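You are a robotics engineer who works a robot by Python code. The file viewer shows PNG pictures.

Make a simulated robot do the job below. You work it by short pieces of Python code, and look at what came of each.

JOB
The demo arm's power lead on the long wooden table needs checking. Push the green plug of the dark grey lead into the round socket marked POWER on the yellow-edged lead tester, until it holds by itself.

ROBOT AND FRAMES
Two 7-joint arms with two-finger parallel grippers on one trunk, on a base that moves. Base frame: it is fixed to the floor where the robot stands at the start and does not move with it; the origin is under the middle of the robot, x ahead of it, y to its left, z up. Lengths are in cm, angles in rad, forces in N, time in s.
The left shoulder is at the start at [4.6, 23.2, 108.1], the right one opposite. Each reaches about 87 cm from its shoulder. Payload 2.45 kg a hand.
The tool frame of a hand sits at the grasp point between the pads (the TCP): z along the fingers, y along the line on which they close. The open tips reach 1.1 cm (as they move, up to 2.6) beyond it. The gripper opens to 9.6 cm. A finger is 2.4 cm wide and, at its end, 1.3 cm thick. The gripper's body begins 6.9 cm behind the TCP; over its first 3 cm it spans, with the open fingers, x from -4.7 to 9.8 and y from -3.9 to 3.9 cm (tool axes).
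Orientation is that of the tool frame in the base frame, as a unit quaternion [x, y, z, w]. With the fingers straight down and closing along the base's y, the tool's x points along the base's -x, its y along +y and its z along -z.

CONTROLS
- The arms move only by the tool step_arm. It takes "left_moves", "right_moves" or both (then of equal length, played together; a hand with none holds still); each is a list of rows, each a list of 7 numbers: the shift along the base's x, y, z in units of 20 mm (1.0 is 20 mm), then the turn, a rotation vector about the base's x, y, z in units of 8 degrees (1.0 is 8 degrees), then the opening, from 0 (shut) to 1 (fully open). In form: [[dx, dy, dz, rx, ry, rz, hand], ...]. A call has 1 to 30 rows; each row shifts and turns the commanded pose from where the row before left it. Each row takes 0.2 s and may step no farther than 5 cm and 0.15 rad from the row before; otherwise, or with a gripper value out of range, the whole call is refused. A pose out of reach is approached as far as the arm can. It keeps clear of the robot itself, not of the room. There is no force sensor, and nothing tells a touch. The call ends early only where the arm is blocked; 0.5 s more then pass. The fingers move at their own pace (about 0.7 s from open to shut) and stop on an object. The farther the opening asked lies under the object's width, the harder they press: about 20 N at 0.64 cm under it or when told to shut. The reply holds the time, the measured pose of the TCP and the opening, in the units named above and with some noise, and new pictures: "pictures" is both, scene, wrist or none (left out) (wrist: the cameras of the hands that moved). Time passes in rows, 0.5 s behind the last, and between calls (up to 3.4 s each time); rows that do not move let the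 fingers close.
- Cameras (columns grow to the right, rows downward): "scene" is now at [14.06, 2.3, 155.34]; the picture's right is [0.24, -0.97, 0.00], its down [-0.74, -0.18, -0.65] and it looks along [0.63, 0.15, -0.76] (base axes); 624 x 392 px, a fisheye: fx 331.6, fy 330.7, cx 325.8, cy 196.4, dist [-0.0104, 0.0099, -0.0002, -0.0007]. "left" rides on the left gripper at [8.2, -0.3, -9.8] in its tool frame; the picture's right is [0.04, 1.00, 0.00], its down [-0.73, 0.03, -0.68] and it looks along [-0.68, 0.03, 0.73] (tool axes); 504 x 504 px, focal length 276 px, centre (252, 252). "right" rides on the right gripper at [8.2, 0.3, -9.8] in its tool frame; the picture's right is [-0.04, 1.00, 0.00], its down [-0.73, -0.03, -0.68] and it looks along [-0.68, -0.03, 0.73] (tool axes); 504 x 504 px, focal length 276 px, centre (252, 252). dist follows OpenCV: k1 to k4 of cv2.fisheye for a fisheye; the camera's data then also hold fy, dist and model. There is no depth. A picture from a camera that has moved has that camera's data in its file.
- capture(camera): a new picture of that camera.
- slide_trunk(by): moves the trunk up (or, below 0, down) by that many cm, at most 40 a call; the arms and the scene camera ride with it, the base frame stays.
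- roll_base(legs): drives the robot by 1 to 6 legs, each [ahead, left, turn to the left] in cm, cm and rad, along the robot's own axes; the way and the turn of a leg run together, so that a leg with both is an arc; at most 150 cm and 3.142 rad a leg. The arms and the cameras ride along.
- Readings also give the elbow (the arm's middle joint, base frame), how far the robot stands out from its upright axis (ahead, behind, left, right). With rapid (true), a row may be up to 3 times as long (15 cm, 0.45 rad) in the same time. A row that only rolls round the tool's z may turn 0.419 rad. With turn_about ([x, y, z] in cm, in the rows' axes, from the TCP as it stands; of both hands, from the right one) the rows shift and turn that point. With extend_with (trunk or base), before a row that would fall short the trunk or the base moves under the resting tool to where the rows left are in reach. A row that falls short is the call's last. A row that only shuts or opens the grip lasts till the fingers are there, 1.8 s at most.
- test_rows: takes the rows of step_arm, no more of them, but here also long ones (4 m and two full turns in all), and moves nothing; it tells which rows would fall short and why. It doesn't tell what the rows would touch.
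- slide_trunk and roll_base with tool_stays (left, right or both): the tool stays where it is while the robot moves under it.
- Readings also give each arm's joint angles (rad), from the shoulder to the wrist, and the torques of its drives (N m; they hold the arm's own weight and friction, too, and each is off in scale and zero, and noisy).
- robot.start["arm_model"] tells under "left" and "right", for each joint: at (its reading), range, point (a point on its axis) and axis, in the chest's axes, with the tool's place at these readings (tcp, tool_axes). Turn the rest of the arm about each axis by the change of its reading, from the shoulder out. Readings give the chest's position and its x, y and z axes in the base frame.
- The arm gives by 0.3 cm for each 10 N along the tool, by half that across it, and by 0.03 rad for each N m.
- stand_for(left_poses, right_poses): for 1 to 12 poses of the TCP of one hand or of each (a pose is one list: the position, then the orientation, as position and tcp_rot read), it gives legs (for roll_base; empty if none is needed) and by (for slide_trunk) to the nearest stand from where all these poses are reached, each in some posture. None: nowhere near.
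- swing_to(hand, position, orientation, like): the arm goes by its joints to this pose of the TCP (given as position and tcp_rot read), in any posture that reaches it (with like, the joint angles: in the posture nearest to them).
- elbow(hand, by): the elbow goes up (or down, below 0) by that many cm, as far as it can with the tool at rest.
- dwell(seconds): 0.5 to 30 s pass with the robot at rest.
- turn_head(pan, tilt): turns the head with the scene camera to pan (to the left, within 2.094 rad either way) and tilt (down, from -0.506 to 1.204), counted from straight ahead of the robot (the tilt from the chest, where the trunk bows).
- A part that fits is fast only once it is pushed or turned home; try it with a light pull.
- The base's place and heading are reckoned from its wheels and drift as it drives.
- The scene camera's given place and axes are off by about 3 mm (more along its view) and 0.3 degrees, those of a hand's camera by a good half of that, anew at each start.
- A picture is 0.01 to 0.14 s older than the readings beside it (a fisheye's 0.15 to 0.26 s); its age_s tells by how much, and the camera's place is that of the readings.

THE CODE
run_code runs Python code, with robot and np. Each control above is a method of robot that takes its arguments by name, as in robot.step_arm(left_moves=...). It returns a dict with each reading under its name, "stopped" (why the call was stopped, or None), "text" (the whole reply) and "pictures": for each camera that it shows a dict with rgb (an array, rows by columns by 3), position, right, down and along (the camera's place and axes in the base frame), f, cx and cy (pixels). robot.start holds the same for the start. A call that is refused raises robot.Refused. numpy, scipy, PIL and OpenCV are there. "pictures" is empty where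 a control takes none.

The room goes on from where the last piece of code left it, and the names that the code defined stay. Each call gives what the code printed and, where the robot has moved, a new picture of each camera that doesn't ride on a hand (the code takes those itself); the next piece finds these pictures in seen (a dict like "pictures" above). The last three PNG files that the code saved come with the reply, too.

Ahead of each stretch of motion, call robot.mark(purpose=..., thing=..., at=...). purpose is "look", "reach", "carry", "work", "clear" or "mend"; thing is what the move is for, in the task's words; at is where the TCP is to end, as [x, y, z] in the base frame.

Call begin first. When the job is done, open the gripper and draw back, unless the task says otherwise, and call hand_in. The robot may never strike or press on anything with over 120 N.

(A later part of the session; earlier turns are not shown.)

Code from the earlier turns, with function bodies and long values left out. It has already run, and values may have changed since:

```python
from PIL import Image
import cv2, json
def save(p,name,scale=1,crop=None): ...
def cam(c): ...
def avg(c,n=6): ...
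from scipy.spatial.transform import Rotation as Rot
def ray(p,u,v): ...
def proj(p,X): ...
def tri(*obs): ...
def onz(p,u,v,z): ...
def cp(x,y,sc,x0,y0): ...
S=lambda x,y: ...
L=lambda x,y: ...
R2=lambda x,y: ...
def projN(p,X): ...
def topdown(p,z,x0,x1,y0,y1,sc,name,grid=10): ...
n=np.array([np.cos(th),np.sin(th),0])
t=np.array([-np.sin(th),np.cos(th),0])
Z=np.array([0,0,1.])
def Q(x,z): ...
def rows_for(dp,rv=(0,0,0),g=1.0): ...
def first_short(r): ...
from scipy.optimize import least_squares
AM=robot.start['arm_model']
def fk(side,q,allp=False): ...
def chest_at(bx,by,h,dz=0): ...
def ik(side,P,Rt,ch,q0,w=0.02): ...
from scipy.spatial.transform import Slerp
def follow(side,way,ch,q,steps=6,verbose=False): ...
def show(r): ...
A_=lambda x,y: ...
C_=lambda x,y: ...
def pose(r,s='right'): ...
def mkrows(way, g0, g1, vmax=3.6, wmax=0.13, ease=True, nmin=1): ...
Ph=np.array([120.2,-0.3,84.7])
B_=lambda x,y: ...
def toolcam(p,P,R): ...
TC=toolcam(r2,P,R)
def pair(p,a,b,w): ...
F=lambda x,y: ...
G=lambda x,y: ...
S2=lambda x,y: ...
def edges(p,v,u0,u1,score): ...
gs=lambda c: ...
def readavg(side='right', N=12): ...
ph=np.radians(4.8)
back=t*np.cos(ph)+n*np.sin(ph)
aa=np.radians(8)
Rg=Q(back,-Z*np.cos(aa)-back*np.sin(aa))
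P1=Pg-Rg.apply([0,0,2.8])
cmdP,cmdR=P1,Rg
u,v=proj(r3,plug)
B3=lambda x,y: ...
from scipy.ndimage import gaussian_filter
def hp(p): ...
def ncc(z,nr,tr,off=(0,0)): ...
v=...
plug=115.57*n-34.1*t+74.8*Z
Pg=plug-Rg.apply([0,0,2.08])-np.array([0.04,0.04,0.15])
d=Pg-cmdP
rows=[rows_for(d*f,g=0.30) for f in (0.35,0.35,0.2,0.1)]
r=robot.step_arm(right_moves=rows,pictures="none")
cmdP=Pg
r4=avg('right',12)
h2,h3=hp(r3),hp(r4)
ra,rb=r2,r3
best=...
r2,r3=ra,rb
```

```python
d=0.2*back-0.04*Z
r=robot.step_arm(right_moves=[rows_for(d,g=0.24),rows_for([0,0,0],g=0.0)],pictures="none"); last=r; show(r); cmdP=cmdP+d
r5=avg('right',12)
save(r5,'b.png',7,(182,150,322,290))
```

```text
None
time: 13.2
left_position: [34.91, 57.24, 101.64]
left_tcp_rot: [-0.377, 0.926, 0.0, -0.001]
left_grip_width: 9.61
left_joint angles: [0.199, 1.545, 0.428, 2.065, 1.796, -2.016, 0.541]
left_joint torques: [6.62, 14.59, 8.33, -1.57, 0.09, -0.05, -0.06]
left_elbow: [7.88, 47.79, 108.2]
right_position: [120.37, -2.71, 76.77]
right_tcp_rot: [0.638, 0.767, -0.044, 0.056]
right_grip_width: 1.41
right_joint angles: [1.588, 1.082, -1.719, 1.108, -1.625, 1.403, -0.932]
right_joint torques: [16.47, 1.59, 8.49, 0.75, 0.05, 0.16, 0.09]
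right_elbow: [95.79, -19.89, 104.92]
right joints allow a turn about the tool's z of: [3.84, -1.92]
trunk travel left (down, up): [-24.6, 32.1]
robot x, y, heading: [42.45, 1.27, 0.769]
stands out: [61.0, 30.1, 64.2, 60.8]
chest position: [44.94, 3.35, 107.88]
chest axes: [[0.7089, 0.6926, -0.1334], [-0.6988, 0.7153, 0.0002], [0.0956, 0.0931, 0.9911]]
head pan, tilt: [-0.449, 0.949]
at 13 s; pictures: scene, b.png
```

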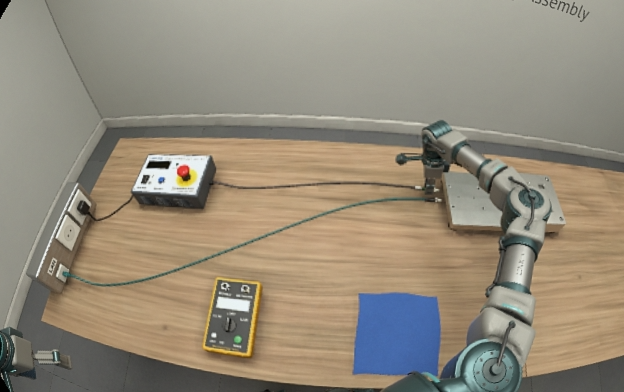

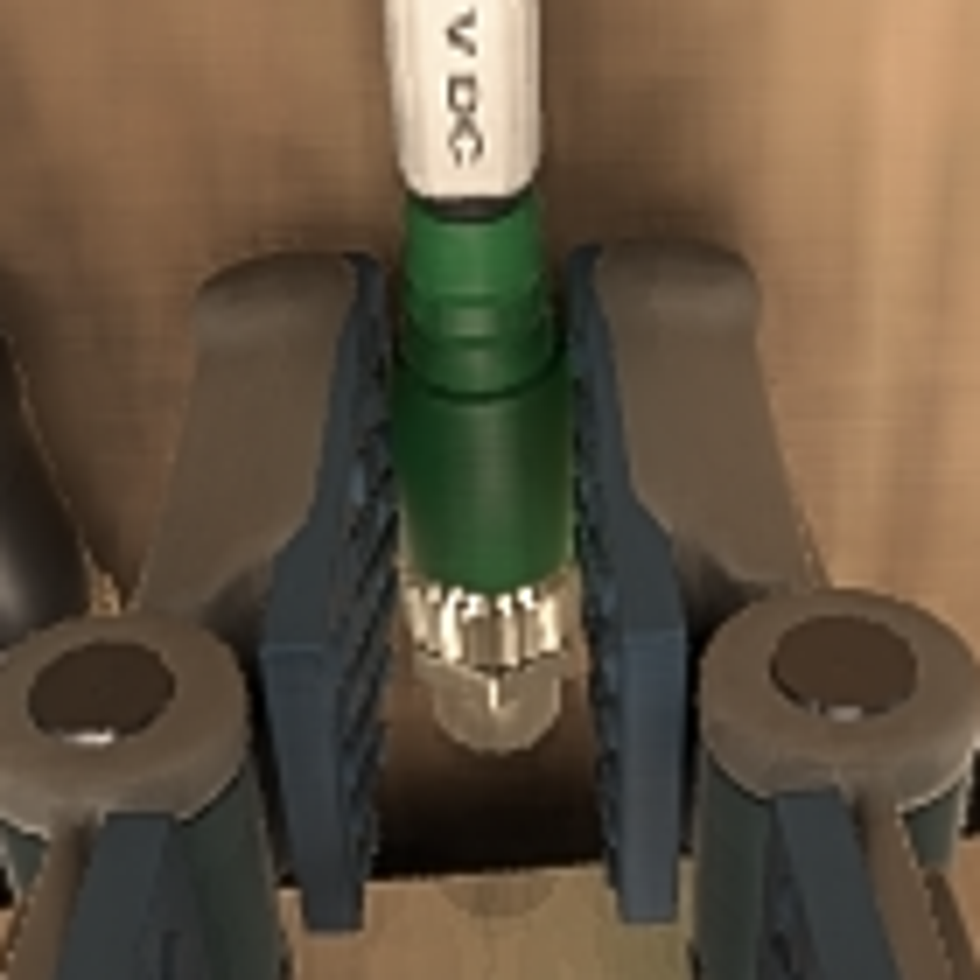

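```python
P,R=pose(last); Pgr,Rgr=P,R
ax_t=R.inv().apply(-back); print('plug axis in tool',ax_t)
# nose tip in tool frame from the picture, taking the axis at z 74.75
B5=lambda x,y:(r5,*cp(x,y,7,182,150))
tipw=onz(*B5(498,712),74.75); tip_t=R.inv().apply(tipw-P); print(tipw,tip_t)
sock=np.array([71.63,39.82,78.45])
def Rins(psi,alpha=8):
    h=np.array([np.cos(np.radians(psi)),np.sin(np.radians(psi)),0]); a=np.radians(alpha)
    return Q(Z,h*np.cos(a)-Z*np.sin(a))
Ri=Rins(102)
Phov=sock+6*Z-Ri.apply(tip_t); print(Phov)
sl=Slerp([0,1],Rot.concatenate([cmdR,Ri]))
way=[(cmdP,cmdR),(cmdP+5*Z+1.5*back,sl(0.02)),(np.array([111,5,91.]),sl(0.25)),(np.array([88,24,95.]),sl(0.75)),(Phov,Ri)]
rowsR=mkrows(way,0,0,vmax=3.2,wmax=0.1); print(len(rowsR))
PL,RL=pose(last,'left')
hd=np.radians(3); hv=np.array([np.cos(hd),np.sin(hd),0]); tl=np.radians(20)
RLv=Q(-hv,-Z*np.cos(tl)+hv*np.sin(tl)); el=np.radians(27)
camL=sock+1.5*Z-23*(hv*np.cos(el)-Z*np.sin(el)); PLv=camL-RLv.apply([8.2,-0.3,-9.8]); print(camL,PLv)
rowsL=mkrows([(PL,RL),(PLv,RLv)],1,1,nmin=16); rowsL=[[0]*6+[1]]*(len(rowsR)-len(rowsL))+rowsL
print(robot.test_rows(right_moves=rowsR,left_moves=rowsL)['text'])
print(robot.test_rows(right_moves=rowsR+[rows_for([0,0,-7.2],g=0)])['text'])
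ch=(np.array(last['chest position']),np.array(last['chest axes']).T)
w,res=follow('right',way+[(Phov-7*Z,Ri)],ch,np.array(last['right_joint angles']),4)
for x in res: print(x)
w,res=follow('left',[(PL,RL),(PLv,RLv)],ch,np.array(last['left_joint angles']),6); print(res)
```

```text
plug axis in tool [-0.98985658 -0.0053753   0.14196849]
[120.71  -6.02  74.75] [-2.99622371 -0.27734902  2.46937664]
[72.32300619 37.89363735 87.76073547]
25
[51.16493509 38.7474714  90.39178149] [62.19135759 39.62575342 83.98735899]
every row is in reach
every row is in reach
(array([ 1.67,  1.08, -1.69,  1.13, -1.61,  1.49, -0.91]), np.float64(0.51), 6, array([ 96., -20., 107.]), np.float64(0.0))
(array([ 1.77,  1.27, -1.55,  1.57, -1.39,  1.46, -0.69]), np.float64(0.55), 6, array([ 94., -26., 108.]), np.float64(0.0))
(array([ 1.59,  1.24, -1.52,  2.22, -1.6 ,  0.52, -0.03]), np.float64(0.29), 4, array([ 95., -25., 106.]), np.float64(0.0))
(array([ 0.79,  0.6 , -1.11,  2.13, -2.86,  0.46,  0.59]), np.float64(0.0), 5, array([ 88., -11.,  85.]), np.float64(0.0))
(array([ 0.63,  0.56, -1.08,  1.99, -2.86,  0.3 ,  0.43]), np.float64(0.0), 5, array([ 85., -13.,  82.]), np.float64(0.0))
[(array([-0.85,  2.42,  0.73,  2.34,  1.28, -0.73,  0.92]), np.float64(0.15), 2, array([ 32.,  53., 121.]), np.float64(0.0))]
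at 13 s; pictures: scene
```

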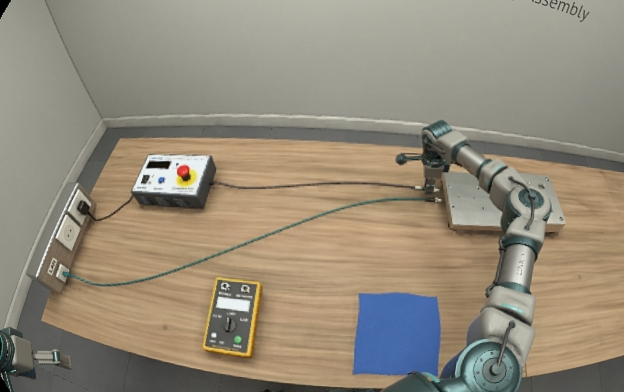

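```python
def ik_el(side,P,Rt,ch,q0,ez):
    c,A=ch; rg=np.array(AM[side]['range']); q0=np.clip(q0,rg[:,0]+1e-3,rg[:,1]-1e-3)
    def f(q):
        p,Rm,pts=fk(side,q,True); return np.r_[c+A@p-P,20*Rot.from_matrix(A@Rm@Rt.as_matrix().T).as_rotvec(),0.3*((c+A@pts[3])[2]-ez)]
    s=least_squares(f,q0,bounds=(rg[:,0],rg[:,1])); p,Rm,pts=fk(side,s.x,True)
    return s.x,np.linalg.norm(s.fun),(c+pts@A.T)
for psi in (85,102,115,125):
    Rr=Rins(psi); Pp=sock+0*Z-Rr.apply(tip_t)
    for ez in (85,92,99,106):
        q,e,pts=ik_el('right',Pp,Rr,ch,np.array([1.1,1,-1.3,2.1,-1.5,-0.4,-0.5]),ez)
        print(psi,ez,q.round(2),round(e,2),pts[3].round(0),pts[5].round(0))
# fine min-norm follow
for psi in (90,102,115):
    Rr=Rins(psi); Pp=sock+6*Z-Rr.apply(tip_t); sl=Slerp([0,1],Rot.concatenate([cmdR,Rr]))
    wy=[(cmdP,cmdR),(cmdP+5*Z+1.5*back,sl(0.02)),(np.array([111,5,91.]),sl(0.25)),(np.array([88,24,95.]),sl(0.75)),(Pp,Rr),(Pp-7*Z,Rr)]
    w,res=follow('right',wy,ch,np.array(last['right_joint angles']),12); print(psi,res[-3:])
```

```text
85 85 [ 0.87  0.55 -1.45  2.09 -0.52 -0.79 -1.79] 0.0 [88. -9. 85.] [70. 17. 85.]
85 92 [ 1.2   0.53 -1.81  2.09 -0.59 -0.95 -1.45] 0.0 [92. -4. 92.] [70. 17. 85.]
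85 99 [ 1.48  0.43 -2.12  2.09 -0.59 -1.11 -1.17] 0.0 [93.  1. 99.] [70. 17. 85.]
85 106 [ 1.72  0.24 -2.4   2.09 -0.53 -1.28 -0.89] 0.0 [ 91.   7. 106.] [70. 17. 85.]
102 85 [ 0.8   0.62 -1.26  2.01 -0.08 -0.31 -2.24] 0.0 [ 88. -12.  85.] [77. 18. 85.]
102 92 [ 1.14  0.65 -1.67  2.01 -0.65 -0.43 -1.44] 0.0 [93. -8. 92.] [77. 18. 85.]
102 99 [ 1.46  0.58 -2.04  2.01 -0.86 -0.62 -1.03] 0.0 [95. -4. 99.] [77. 18. 85.]
102 106 [ 1.72  0.41 -2.37  2.01 -0.9  -0.86 -0.74] 0.0 [ 94.   2. 106.] [77. 18. 85.]
115 85 [ 0.79  0.61 -1.14  1.89 -1.67  0.24 -0.64] 0.0 [ 88. -11.  85.] [81. 20. 85.]
115 92 [ 1.13  0.67 -1.57  1.89 -1.47 -0.06 -0.64] 0.0 [93. -9. 92.] [81. 20. 85.]
115 99 [ 1.44  0.62 -1.97  1.89 -1.45 -0.33 -0.48] 0.0 [95. -5. 99.] [81. 20. 85.]
115 106 [ 1.72  0.47 -2.34  1.89 -1.35 -0.63 -0.37] 0.0 [ 95.   0. 106.] [81. 20. 85.]
125 85 [ 0.81  0.58 -1.08  1.77 -1.14  0.47 -1.16] 0.0 [ 88. -10.  85.] [85. 22. 85.]
125 92 [ 1.25  0.65 -1.69  1.77 -2.86 -0.25  0.8 ] 0.88 [94. -7. 95.] [84. 21. 84.]
125 99 [ 1.44  0.61 -1.93  1.77 -2.35 -0.33  0.4 ] 0.0 [95. -5. 99.] [85. 22. 85.]
125 106 [ 1.71  0.47 -2.32  1.77 -1.83 -0.59  0.07] 0.0 [ 95.   0. 106.] [85. 22. 85.]
90 [(array([ 1.56,  1.24, -1.49,  2.32, -2.06,  0.58,  0.46]), np.float64(0.19), 4, array([ 95., -25., 106.]), np.float64(0.0)), (array([ 0.3 ,  0.19, -0.65,  2.2 , -2.86,  0.76,  0.03]), np.float64(0.0), 5, array([ 72., -10.,  75.]), np.float64(0.0)), (array([ 0.22,  0.24, -0.68,  2.06, -2.86,  0.53, -0.02]), np.float64(0.0), 5, array([ 71., -13.,  74.]), np.float64(0.0))]
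102 [(array([ 1.6 ,  1.24, -1.53,  2.22, -1.6 ,  0.51, -0.03]), np.float64(0.29), 4, array([ 95., -25., 106.]), np.float64(0.0)), (array([ 0.79,  0.6 , -1.11,  2.13, -2.86,  0.46,  0.59]), np.float64(0.0), 5, array([ 88., -11.,  85.]), np.float64(0.0)), (array([ 0.63,  0.56, -1.08,  1.99, -2.86,  0.3 ,  0.43]), np.float64(0.0), 5, array([ 85., -13.,  82.]), np.float64(0.0))]
115 [(array([ 1.57,  1.21, -1.48,  2.1 , -1.15,  0.6 , -0.52]), np.float64(0.41), 4, array([ 95., -24., 106.]), np.float64(0.0)), (array([ 1.05,  0.69, -1.32,  2.  , -2.14,  0.18,  0.04]), np.float64(0.51), 4, array([ 93., -10.,  91.]), np.float64(0.0)), (array([ 1.05,  0.66, -1.5 ,  1.87, -2.14, -0.02, -0.02]), np.float64(0.65), 4, array([ 92., -10.,  90.]), np.float64(0.0))]
at 13 s; pictures: none, as the robot has not moved
```

```python
Ri=Rins(110); tip_t=np.array([-3.0,-0.1,2.5])
Phov=sock+9*Z-Ri.apply(tip_t); print(Phov)
sl=Slerp([0,1],Rot.concatenate([cmdR,Ri]))
way=[(cmdP,cmdR),(cmdP+5*Z+1.5*back,sl(0.02)),(np.array([111,5,90.]),sl(0.25)),(np.array([89,24,95.]),sl(0.72)),(Phov,Ri)]
rowsR=mkrows(way,0,0,vmax=3.2,wmax=0.1); print(len(rowsR))
hd=np.radians(-4); hv=np.array([np.cos(hd),np.sin(hd),0]); tl=np.radians(20)
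RLv=Q(-hv,-Z*np.cos(tl)+hv*np.sin(tl)); el=np.radians(27)
camL=sock+1.5*Z-23*(hv*np.cos(el)-Z*np.sin(el)); PLv=camL-RLv.apply([8.2,-0.3,-9.8]); print(camL,PLv)
rowsL=mkrows([(PL,RL),(PLv,RLv)],1,1,nmin=18); rowsL=[[0]*6+[1]]*(len(rowsR)-len(rowsL))+rowsL
tt=robot.test_rows(right_moves=rowsR,left_moves=rowsL)['text']; print(tt)
if tt.startswith('every row'):
    robot.mark(purpose="carry",thing="green plug to the POWER socket of the lead tester",at=list((Phov-8*Z).round(1)))
    r=robot.step_arm(right_moves=rowsR,left_moves=rowsL,pictures="none"); last=r; show(r); cmdP,cmdR=Phov,Ri
    r6=avg('right',16); l6=avg('left',16); s6=avg('scene',4)
    save(r6,'a.png',2); save(l6,'b.png',2); save(s6,'c.png',2.5)
```

```text
[72.42789832 37.92017283 90.76873696]
25
[51.18677023 41.24952988 90.39178149] [62.23803909 40.77748245 83.98735899]
every row is in reach
None
time: 19.4
left_position: [62.28, 40.69, 84.0]
left_tcp_rot: [0.033, 0.984, -0.006, 0.174]
left_grip_width: 9.61
left_joint angles: [-0.805, 2.416, 0.684, 2.316, 1.382, -0.668, 0.702]
left_joint torques: [13.6, 2.02, 7.41, -1.46, 0.0, 0.19, -0.06]
left_elbow: [31.25, 52.36, 121.57]
right_position: [72.43, 37.89, 90.8]
right_tcp_rot: [0.434, 0.617, 0.376, -0.538]
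right_grip_width: 1.41
right_joint angles: [1.007, 0.688, -1.22, 2.129, -2.567, 0.34, 0.483]
right_joint torques: [13.67, 1.73, 8.87, 6.27, -0.23, -1.24, 0.05]
right_elbow: [92.47, -10.45, 90.45]
left joints allow a turn about the tool's z of: [3.665, -2.269]
right joints allow a turn about the tool's z of: [3.84, -3.84]
trunk travel left (down, up): [-24.6, 32.1]
robot x, y, heading: [42.45, 1.27, 0.769]
stands out: [49.7, 30.1, 52.5, 50.1]
chest position: [45.02, 3.44, 107.88]
chest axes: [[0.7089, 0.6925, -0.1336], [-0.6988, 0.7153, -0.0004], [0.0953, 0.0936, 0.991]]
head pan, tilt: [-0.449, 0.949]
at 22 s; pictures: scene, a.png, b.png, c.png
```

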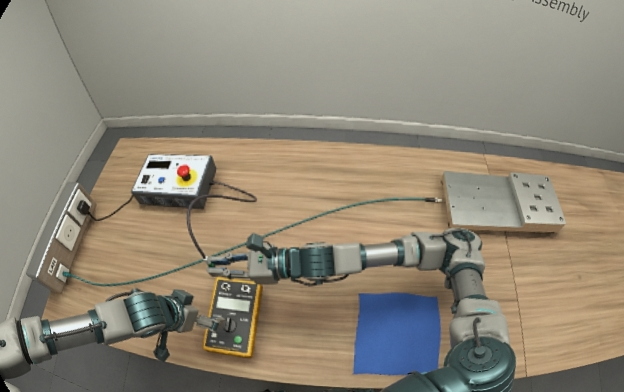

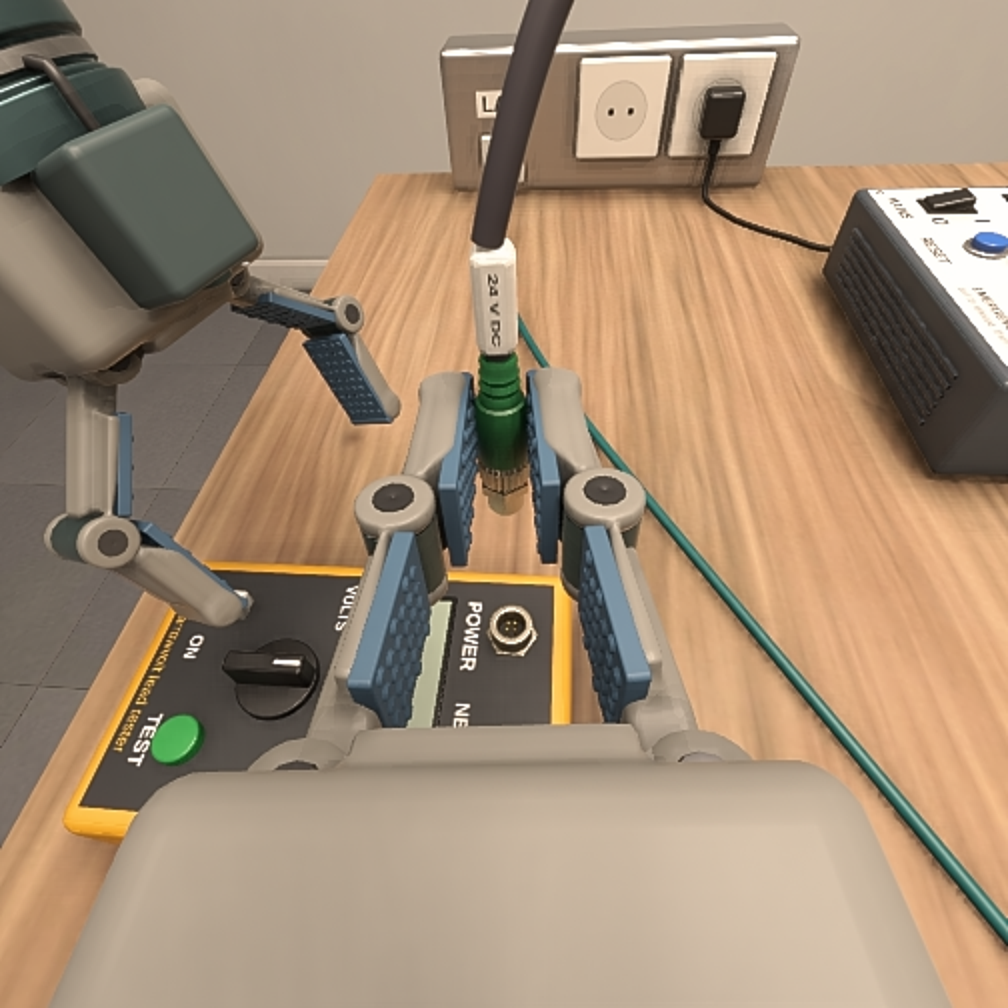

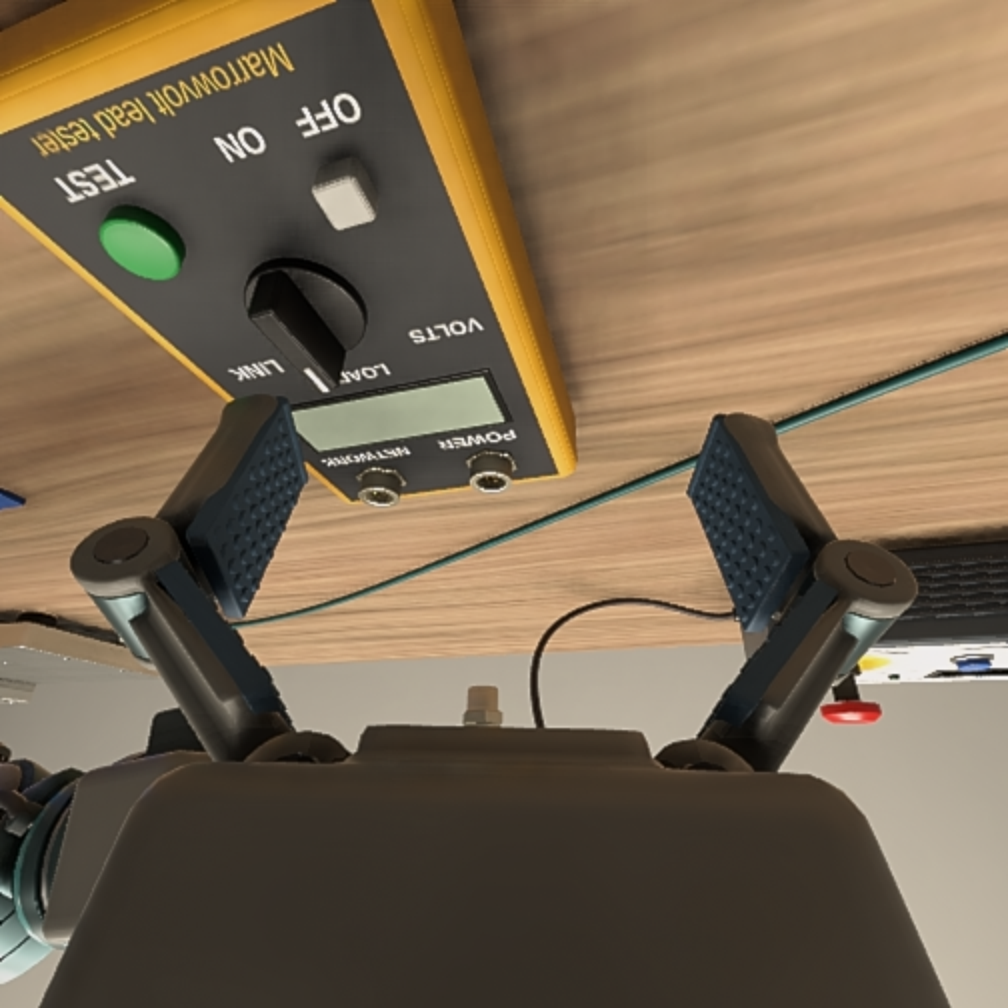

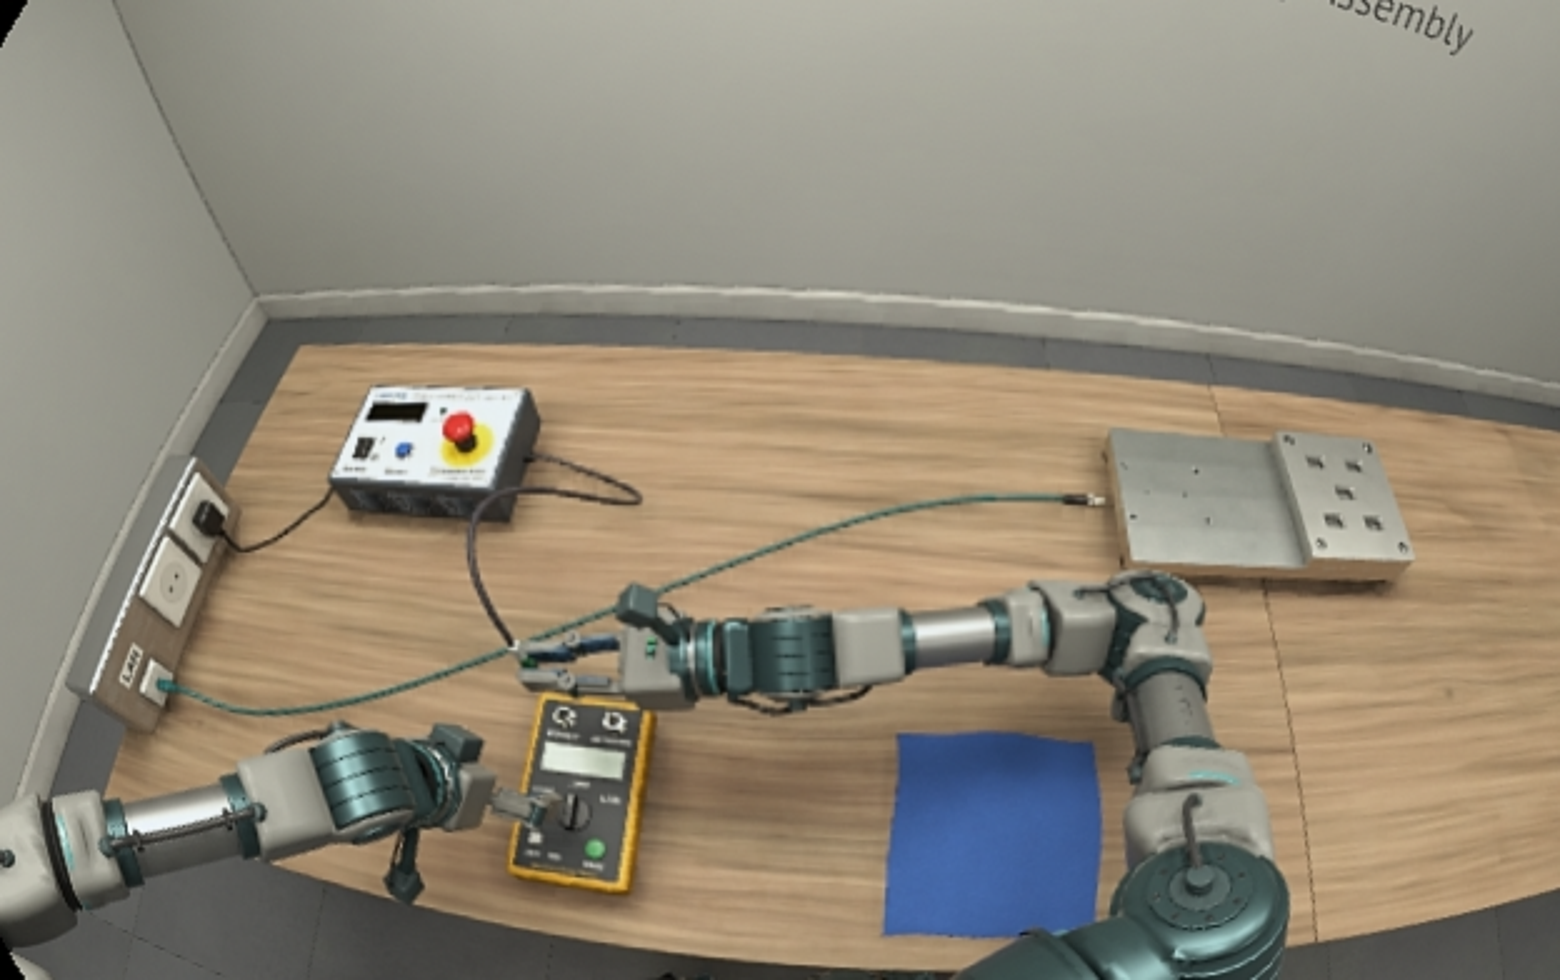

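```python
save(r6,'a.png',20,(232,290,280,338)); save(l6,'b.png',16,(215,215,275,260)); 
im=Image.new('RGB',(1400,980))
im.paste(Image.fromarray(l6['rgb']).crop((222,330,262,370)).resize((640,640),Image.BICUBIC),(0,0))
im.paste(Image.fromarray(r6['rgb']).crop((222,170,282,268)).resize((600,980),Image.BICUBIC),(700,0)); im.save('c.png')
```

```text
at 22 s; pictures: a.png, b.png, c.png
```

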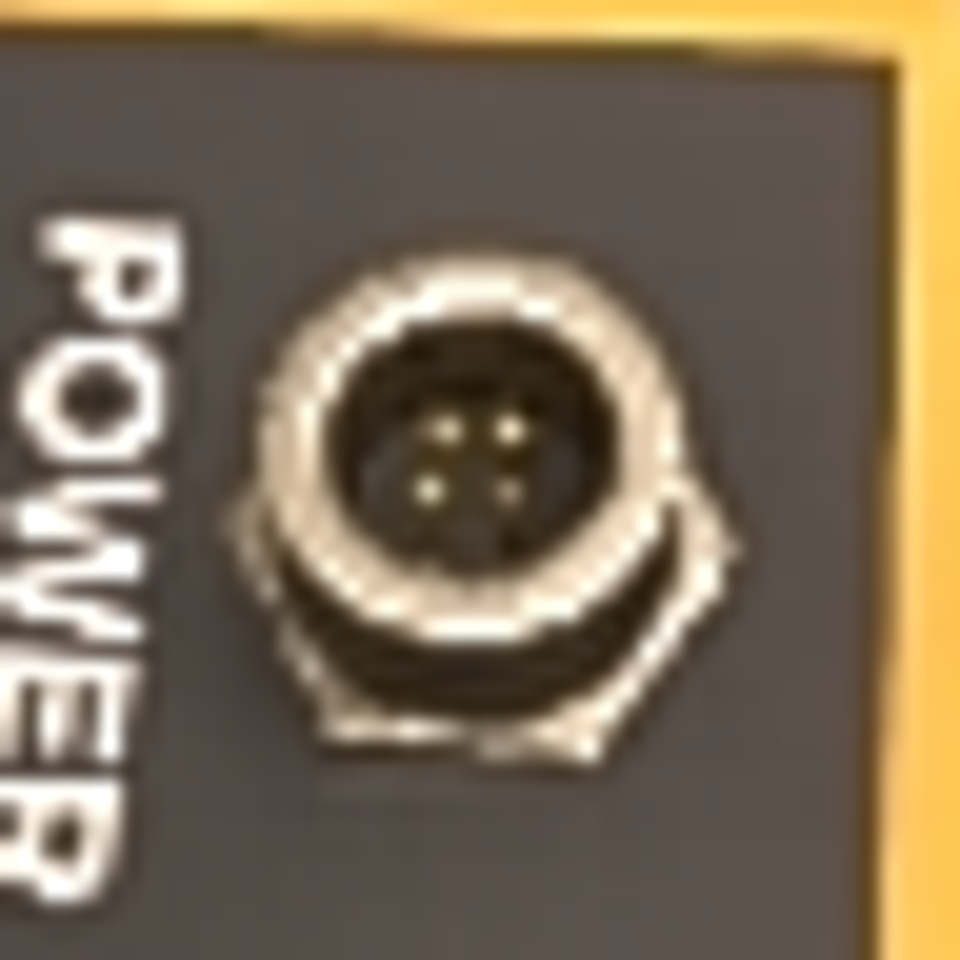

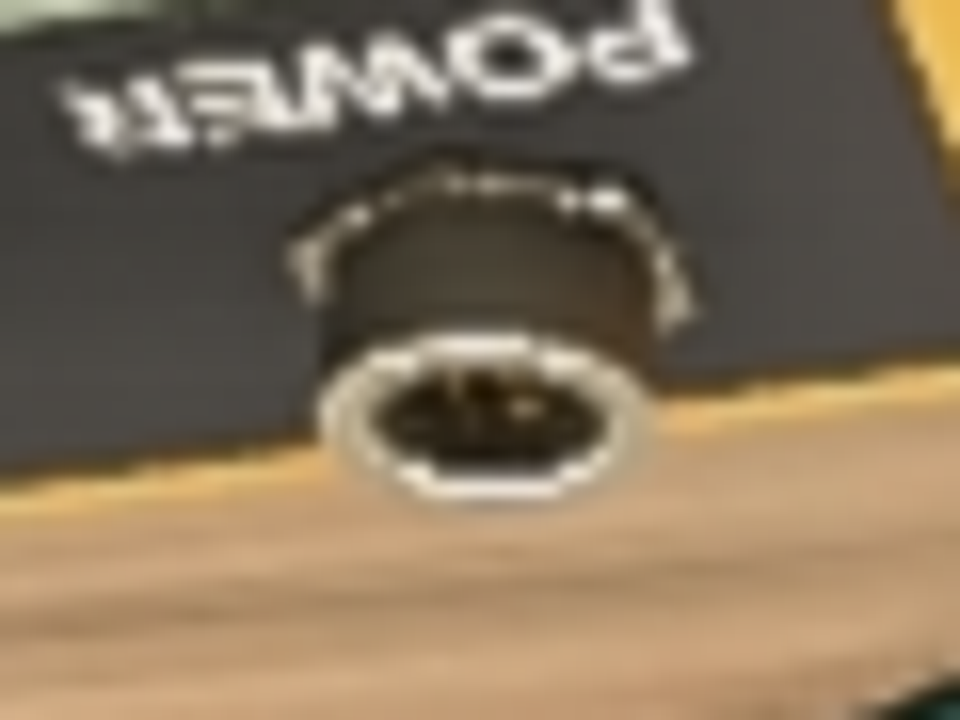

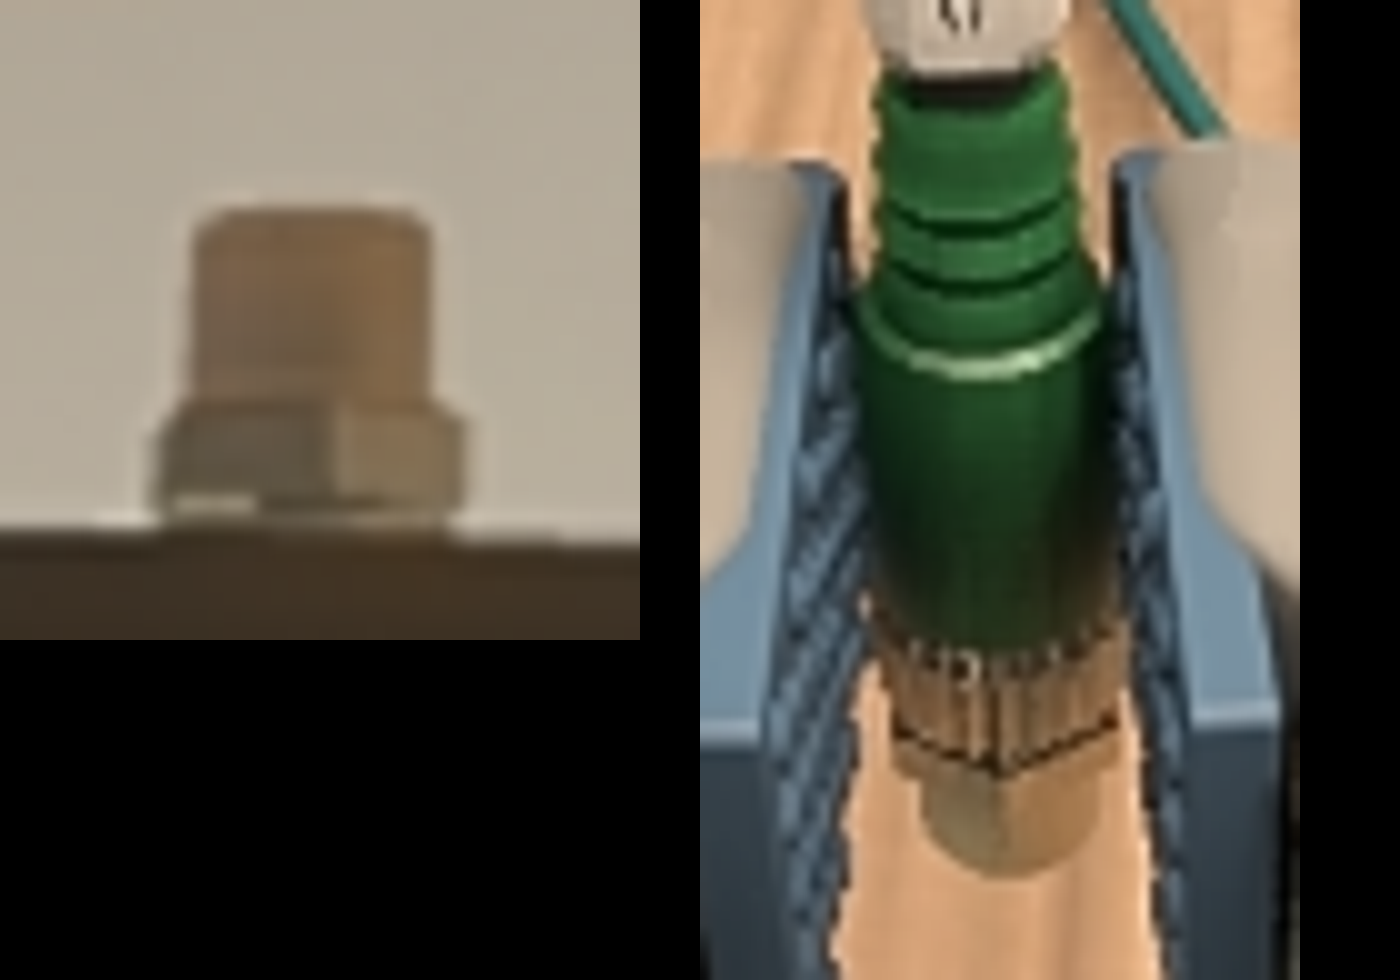

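```python
a6=lambda x,y:(r6,*cp(x,y,20,232,290)); b6=lambda x,y:(l6,*cp(x,y,16,215,215))
Sx,e=tri(a6(472,448),b6(488,418)); print('socket',Sx,e)
for nm,f,p,q in (('outer r',a6,(259,448),(685,448)),('inner r',a6,(326,448),(620,448)),('outer l',b6,(320,418),(656,418)),('inner l',b6,(370,418),(607,418))):
    print(nm,np.linalg.norm(onz(*f(*p),Sx[2])-onz(*f(*q),Sx[2])))
c6=lambda x,y:(l6,*cp(x,y,16,222,330)); d6=lambda x,y:(r6,*cp(x-700,y,10,222,170))
Tx,e=tri(c6(312,212),d6(1010,812)); print('tip',Tx,e)
P,R=pose(last); print('tip in tool',R.inv().apply(Tx-P))
def atdist(o_,X):
    o,d=ray(*o_); h=(X-o)*np.array([1,1,0]); return o+d*(h@h)/(d@h)
a,b=atdist(c6(192,300),Tx),atdist(c6(432,300),Tx); print('nose dia',np.linalg.norm(a-b))
a,b=atdist(c6(312,212),Tx),atdist(c6(312,400),Tx); print('nose',a,b,np.linalg.norm(a-b))
print(proj(l6,Tx),proj(l6,Tx+2*Z),proj(r6,Tx),proj(r6,Tx+4*Z))
```

```text
socket [71.28 39.67 79.02] [0.07, 0.07]
outer r 1.7993609976877987
inner r 1.242779143693688
outer l 1.760028408861635
inner l 1.2399999999999949
tip [71.44 39.61 87.27] [0.09, 0.09]
tip in tool [-3.22694549 -0.33469614  2.42367517]
nose dia 1.0528986119382369
nose [71.43461095 39.53018704 87.21274446] [71.43635213 39.5559742  87.99828673] 0.7859673465930885
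[242.07884047 343.63417364] [241.1552633 374.5030848] [251.87120701 252.04236489] [248.37760015 201.35422017]
at 22 s; pictures: none, as the robot has not moved
```

```python
d=np.array([-0.16,0.06,-7.2])
rows=[rows_for(d*f,g=0) for f in (0.12,0.22,0.25,0.22,0.13,0.06)]
print(robot.test_rows(right_moves=rows+[rows_for([0,0,-2.2],g=0)])['text'])
r=robot.step_arm(right_moves=rows,pictures="none"); last=r; show(r); cmdP=cmdP+d
r7=avg('right',16); l7=avg('left',16)
save(r7,'a.png',12,(217,205,287,290)); save(l7,'b.png',10,(190,215,300,325))
```

```text
every row is in reach
None
time: 24.0
left_position: [62.27, 40.69, 84.0]
left_tcp_rot: [0.033, 0.984, -0.006, 0.174]
left_grip_width: 9.61
left_joint angles: [-0.803, 2.416, 0.684, 2.316, 1.384, -0.668, 0.7]
left_joint torques: [13.85, 2.44, 7.32, -1.43, -0.02, 0.26, -0.06]
left_elbow: [31.25, 52.36, 121.57]
right_position: [72.25, 37.82, 83.96]
right_tcp_rot: [0.434, 0.618, 0.376, -0.538]
right_grip_width: 1.41
right_joint angles: [0.82, 0.648, -1.182, 2.014, -2.471, 0.236, 0.206]
right_joint torques: [13.28, 0.84, 8.52, 7.56, -0.04, -1.22, 0.13]
right_elbow: [88.97, -11.89, 85.64]
right joints allow a turn about the tool's z of: [4.014, -3.665]
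trunk travel left (down, up): [-24.6, 32.1]
robot x, y, heading: [42.45, 1.27, 0.769]
stands out: [49.7, 30.1, 52.6, 49.0]
chest position: [45.02, 3.45, 107.83]
chest axes: [[0.7089, 0.6925, -0.1341], [-0.6988, 0.7153, -0.0005], [0.0956, 0.0941, 0.991]]
head pan, tilt: [-0.449, 0.949]
at 24 s; pictures: scene, a.png, b.png
```

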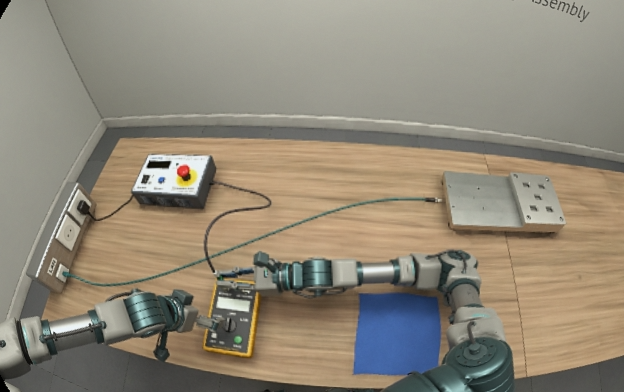

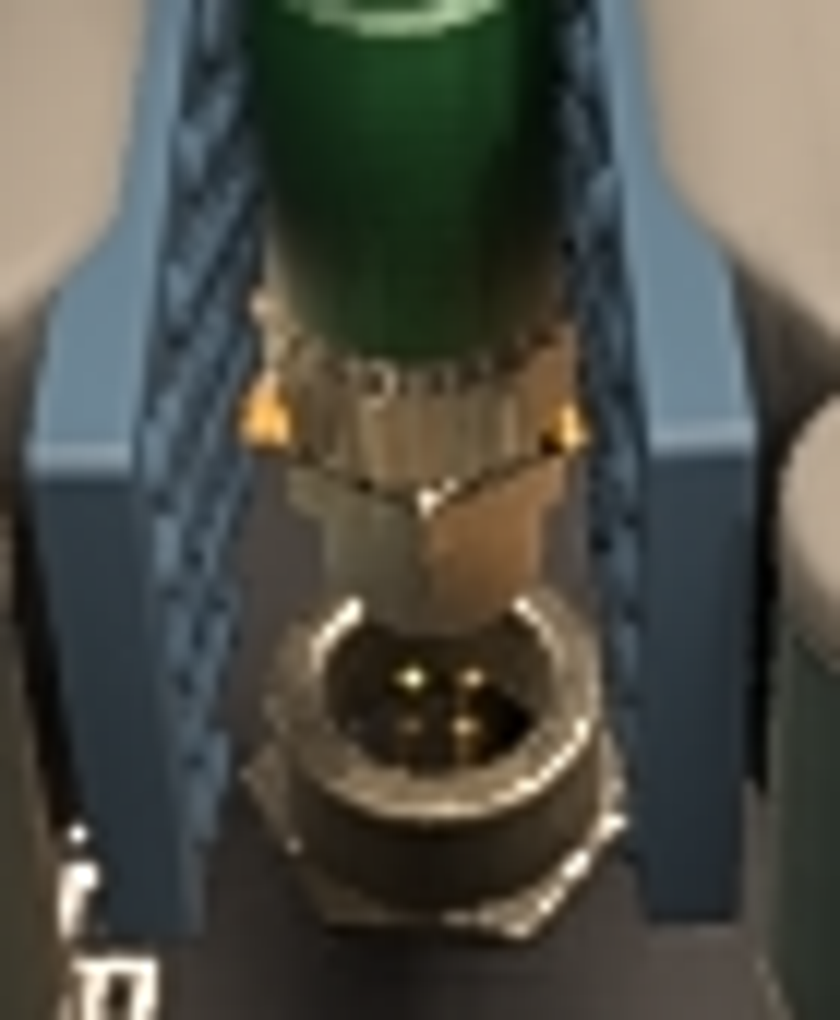

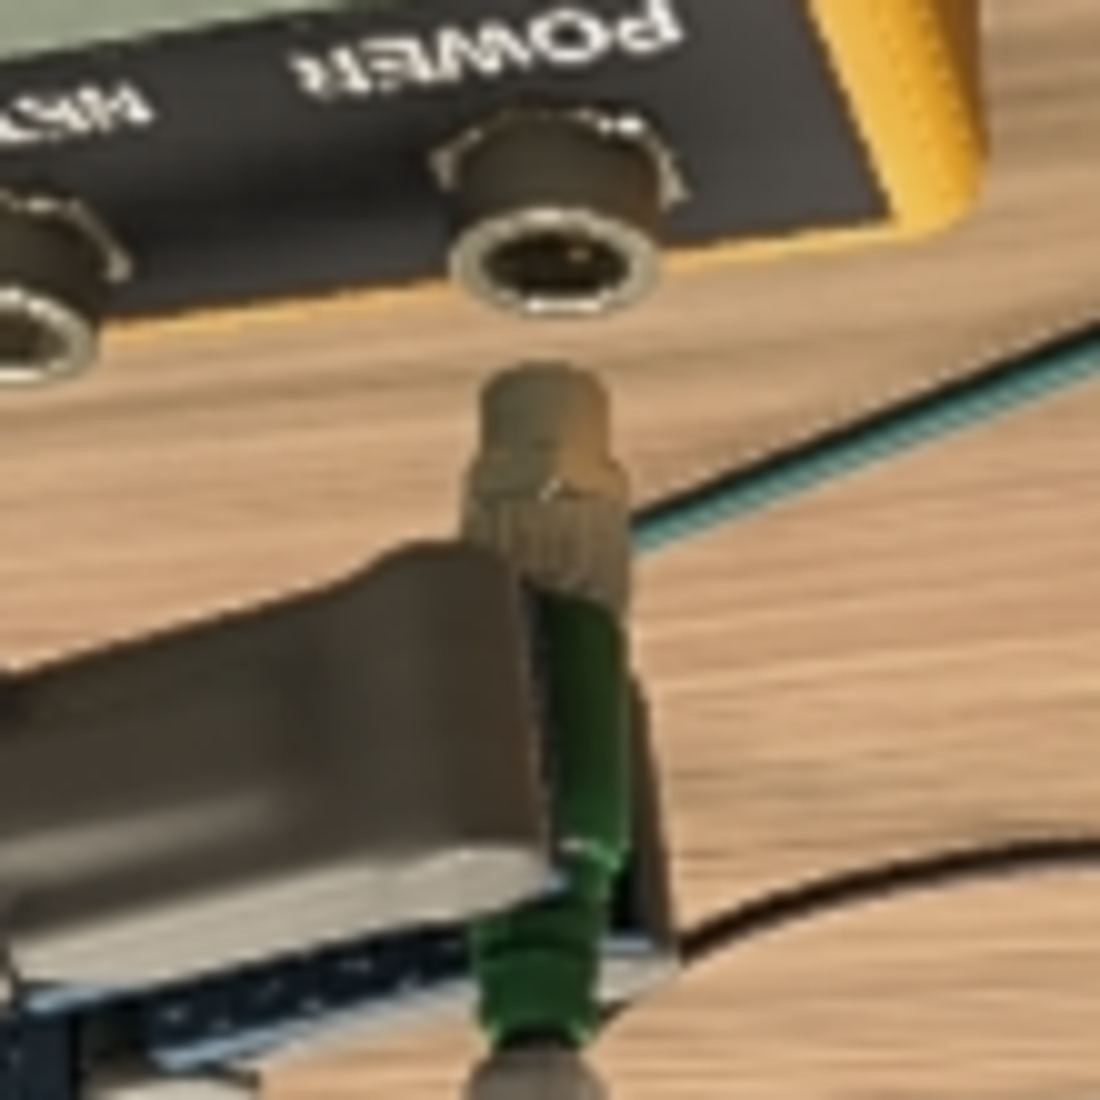

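```python
def toolpose(p):
    M=np.column_stack([p['right'],p['down'],p['along']]); M0=np.column_stack([TC['right'],TC['down'],TC['along']])
    Rr=Rot.from_matrix(M@np.linalg.inv(M0)); return p['position']-Rr.apply(TC['position']),Rr
for p in (r5,r6,r7): 
    a,b=toolpose(p); print(a.round(2),b.as_quat().round(4))
print(cmdP,cmdR.as_quat())
rr=robot.capture(camera='right'); print(rr['text'])
a7=lambda x,y:(r7,*cp(x,y,12,217,205)); b7=lambda x,y:(l7,*cp(x,y,10,190,215))
Sx7,e=tri(a7(439,690),b7(555,261)); print('socket',Sx7,e)
Tx7,e=tri(a7(433,552),b7(546,388)); print('tip',Tx7,e)
print('relief end',tri((r7,*cp(975-700,85,10,222,170)),b7(536,1022)))
for X in (Tx7,Tx7+5.2*Z): print((proj(l7,X)+0.5-[190,215])*10,(proj(r7,X)+0.5-[222,170])*10)
im=Image.new('RGB',(1400,980))
im.paste(Image.fromarray(r6['rgb']).crop((222,170,282,268)).resize((600,980),Image.BICUBIC),(0,0))
im.paste(Image.fromarray(r7['rgb']).crop((222,170,282,268)).resize((600,980),Image.BICUBIC),(700,0)); im.save('c.png')
save(l7,'a.png',2)
```

```text
[120.01  -2.58  76.66] [ 0.6394  0.7657 -0.0447  0.0534]
[72.13 37.73 90.97] [ 0.4344  0.6173  0.3746 -0.5384]
[72.07 37.9  83.86] [ 0.4335  0.6181  0.3751 -0.5378]
[72.26789832 37.98017283 83.56873696] [ 0.43288363  0.6182219   0.3763     -0.53741209]
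taken
socket [71.36 39.71 79.03] [0.14, 0.14]
tip [71.39 39.68 80.23] [0.15, 0.15]
relief end (array([71.45, 39.71, 85.46]), [0.13, 0.13])
[560.7964485  399.59112873] [298.29115919 830.13474828]
[ 542.90044763 1030.31826336] [250.31618862 118.58715452]
at 24 s; pictures: c.png, a.png
```

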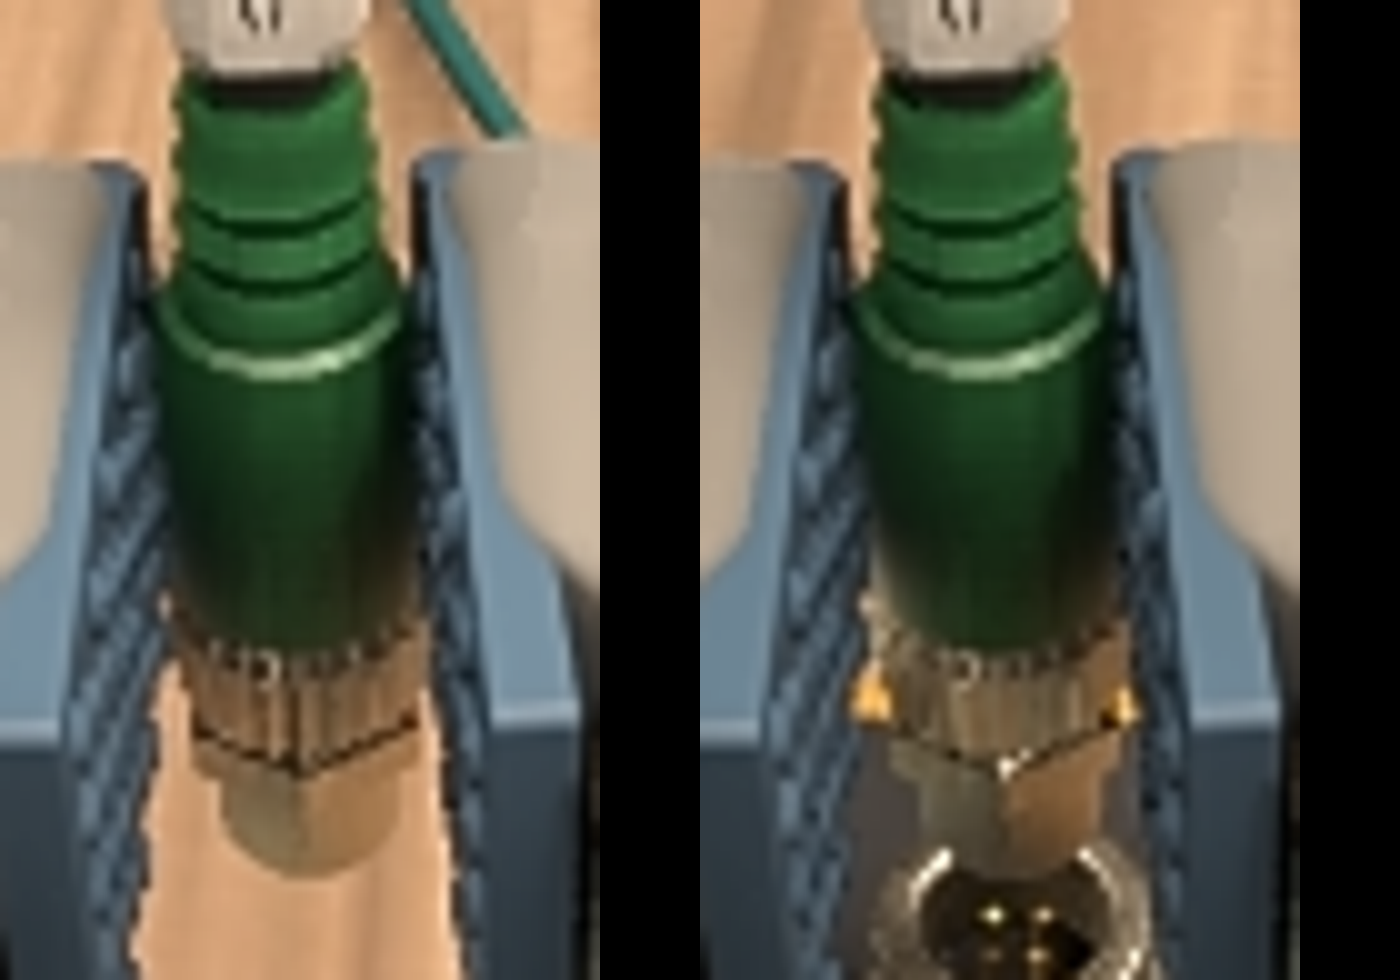

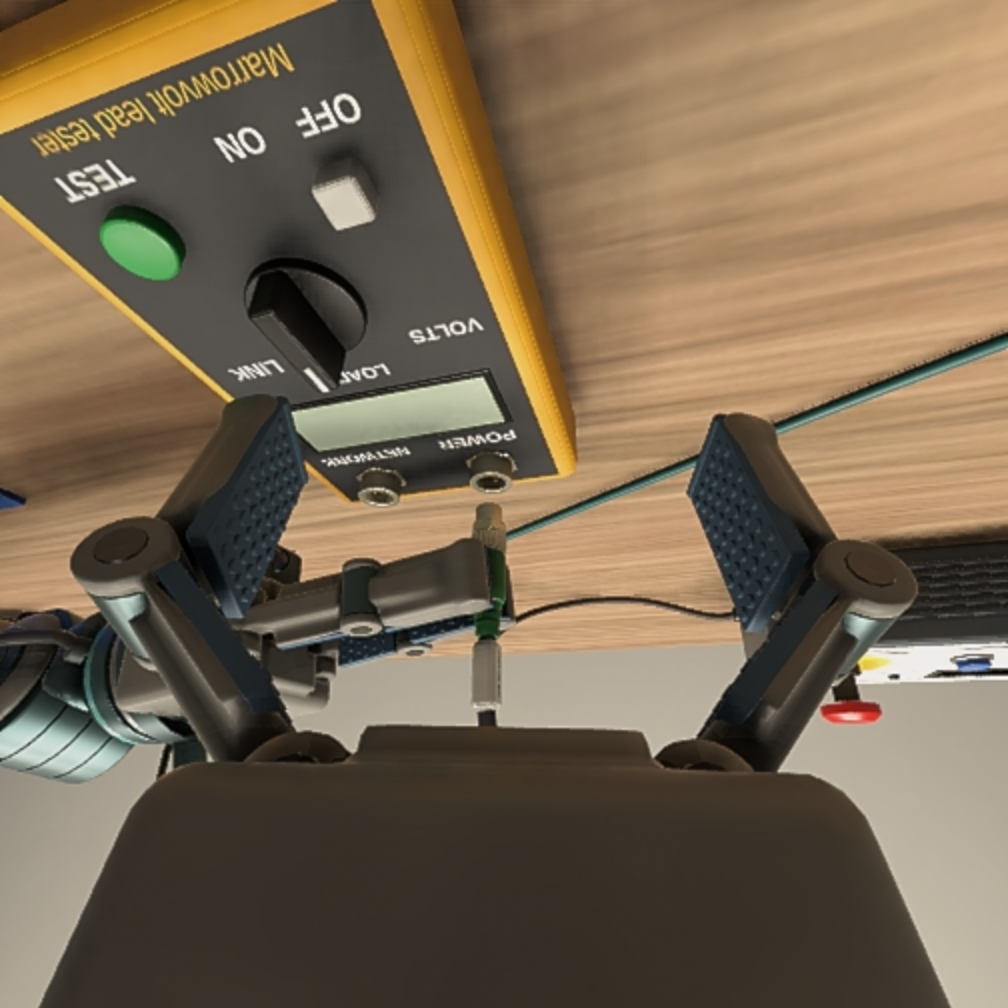

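```python
robot.mark(purpose="work",thing="push the green plug into the POWER socket",at=[72.2,37.9,81.8])
d=np.array([-0.03,0.03,-1.55])
rows=[rows_for(d*f,g=0) for f in (0.3,0.3,0.2,0.12,0.08)]
r=robot.step_arm(right_moves=rows,pictures="none"); last=r; show(r); cmdP=cmdP+d; print(cmdP)
r8=avg('right',10); l8=avg('left',10)
save(r8,'a.png',12,(217,205,287,290)); save(l8,'b.png',10,(190,215,300,325))
```

```text
None
time: 25.1
left_position: [62.26, 40.68, 84.02]
left_tcp_rot: [0.033, 0.984, -0.006, 0.174]
left_grip_width: 9.61
left_joint angles: [-0.805, 2.416, 0.684, 2.314, 1.384, -0.668, 0.7]
left_joint torques: [12.82, 3.2, 7.07, -2.08, -0.06, 0.3, -0.11]
left_elbow: [31.25, 52.36, 121.57]
right_position: [72.13, 37.95, 82.59]
right_tcp_rot: [0.432, 0.615, 0.378, -0.54]
right_grip_width: 1.41
right_joint angles: [0.805, 0.641, -1.196, 1.983, -2.473, 0.195, 0.185]
right_joint torques: [10.05, 2.74, 5.8, 4.74, 0.09, -0.08, 0.08]
right_elbow: [88.78, -11.89, 85.48]
right joints allow a turn about the tool's z of: [4.014, -3.665]
trunk travel left (down, up): [-24.6, 32.1]
robot x, y, heading: [42.45, 1.28, 0.769]
stands out: [49.6, 30.1, 52.5, 48.8]
chest position: [44.99, 3.41, 107.84]
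chest axes: [[0.7089, 0.6926, -0.1334], [-0.6988, 0.7153, -0.0004], [0.0952, 0.0935, 0.9911]]
head pan, tilt: [-0.449, 0.949]
[72.23789832 38.01017283 82.01873696]
at 25 s; pictures: scene, a.png, b.png
```

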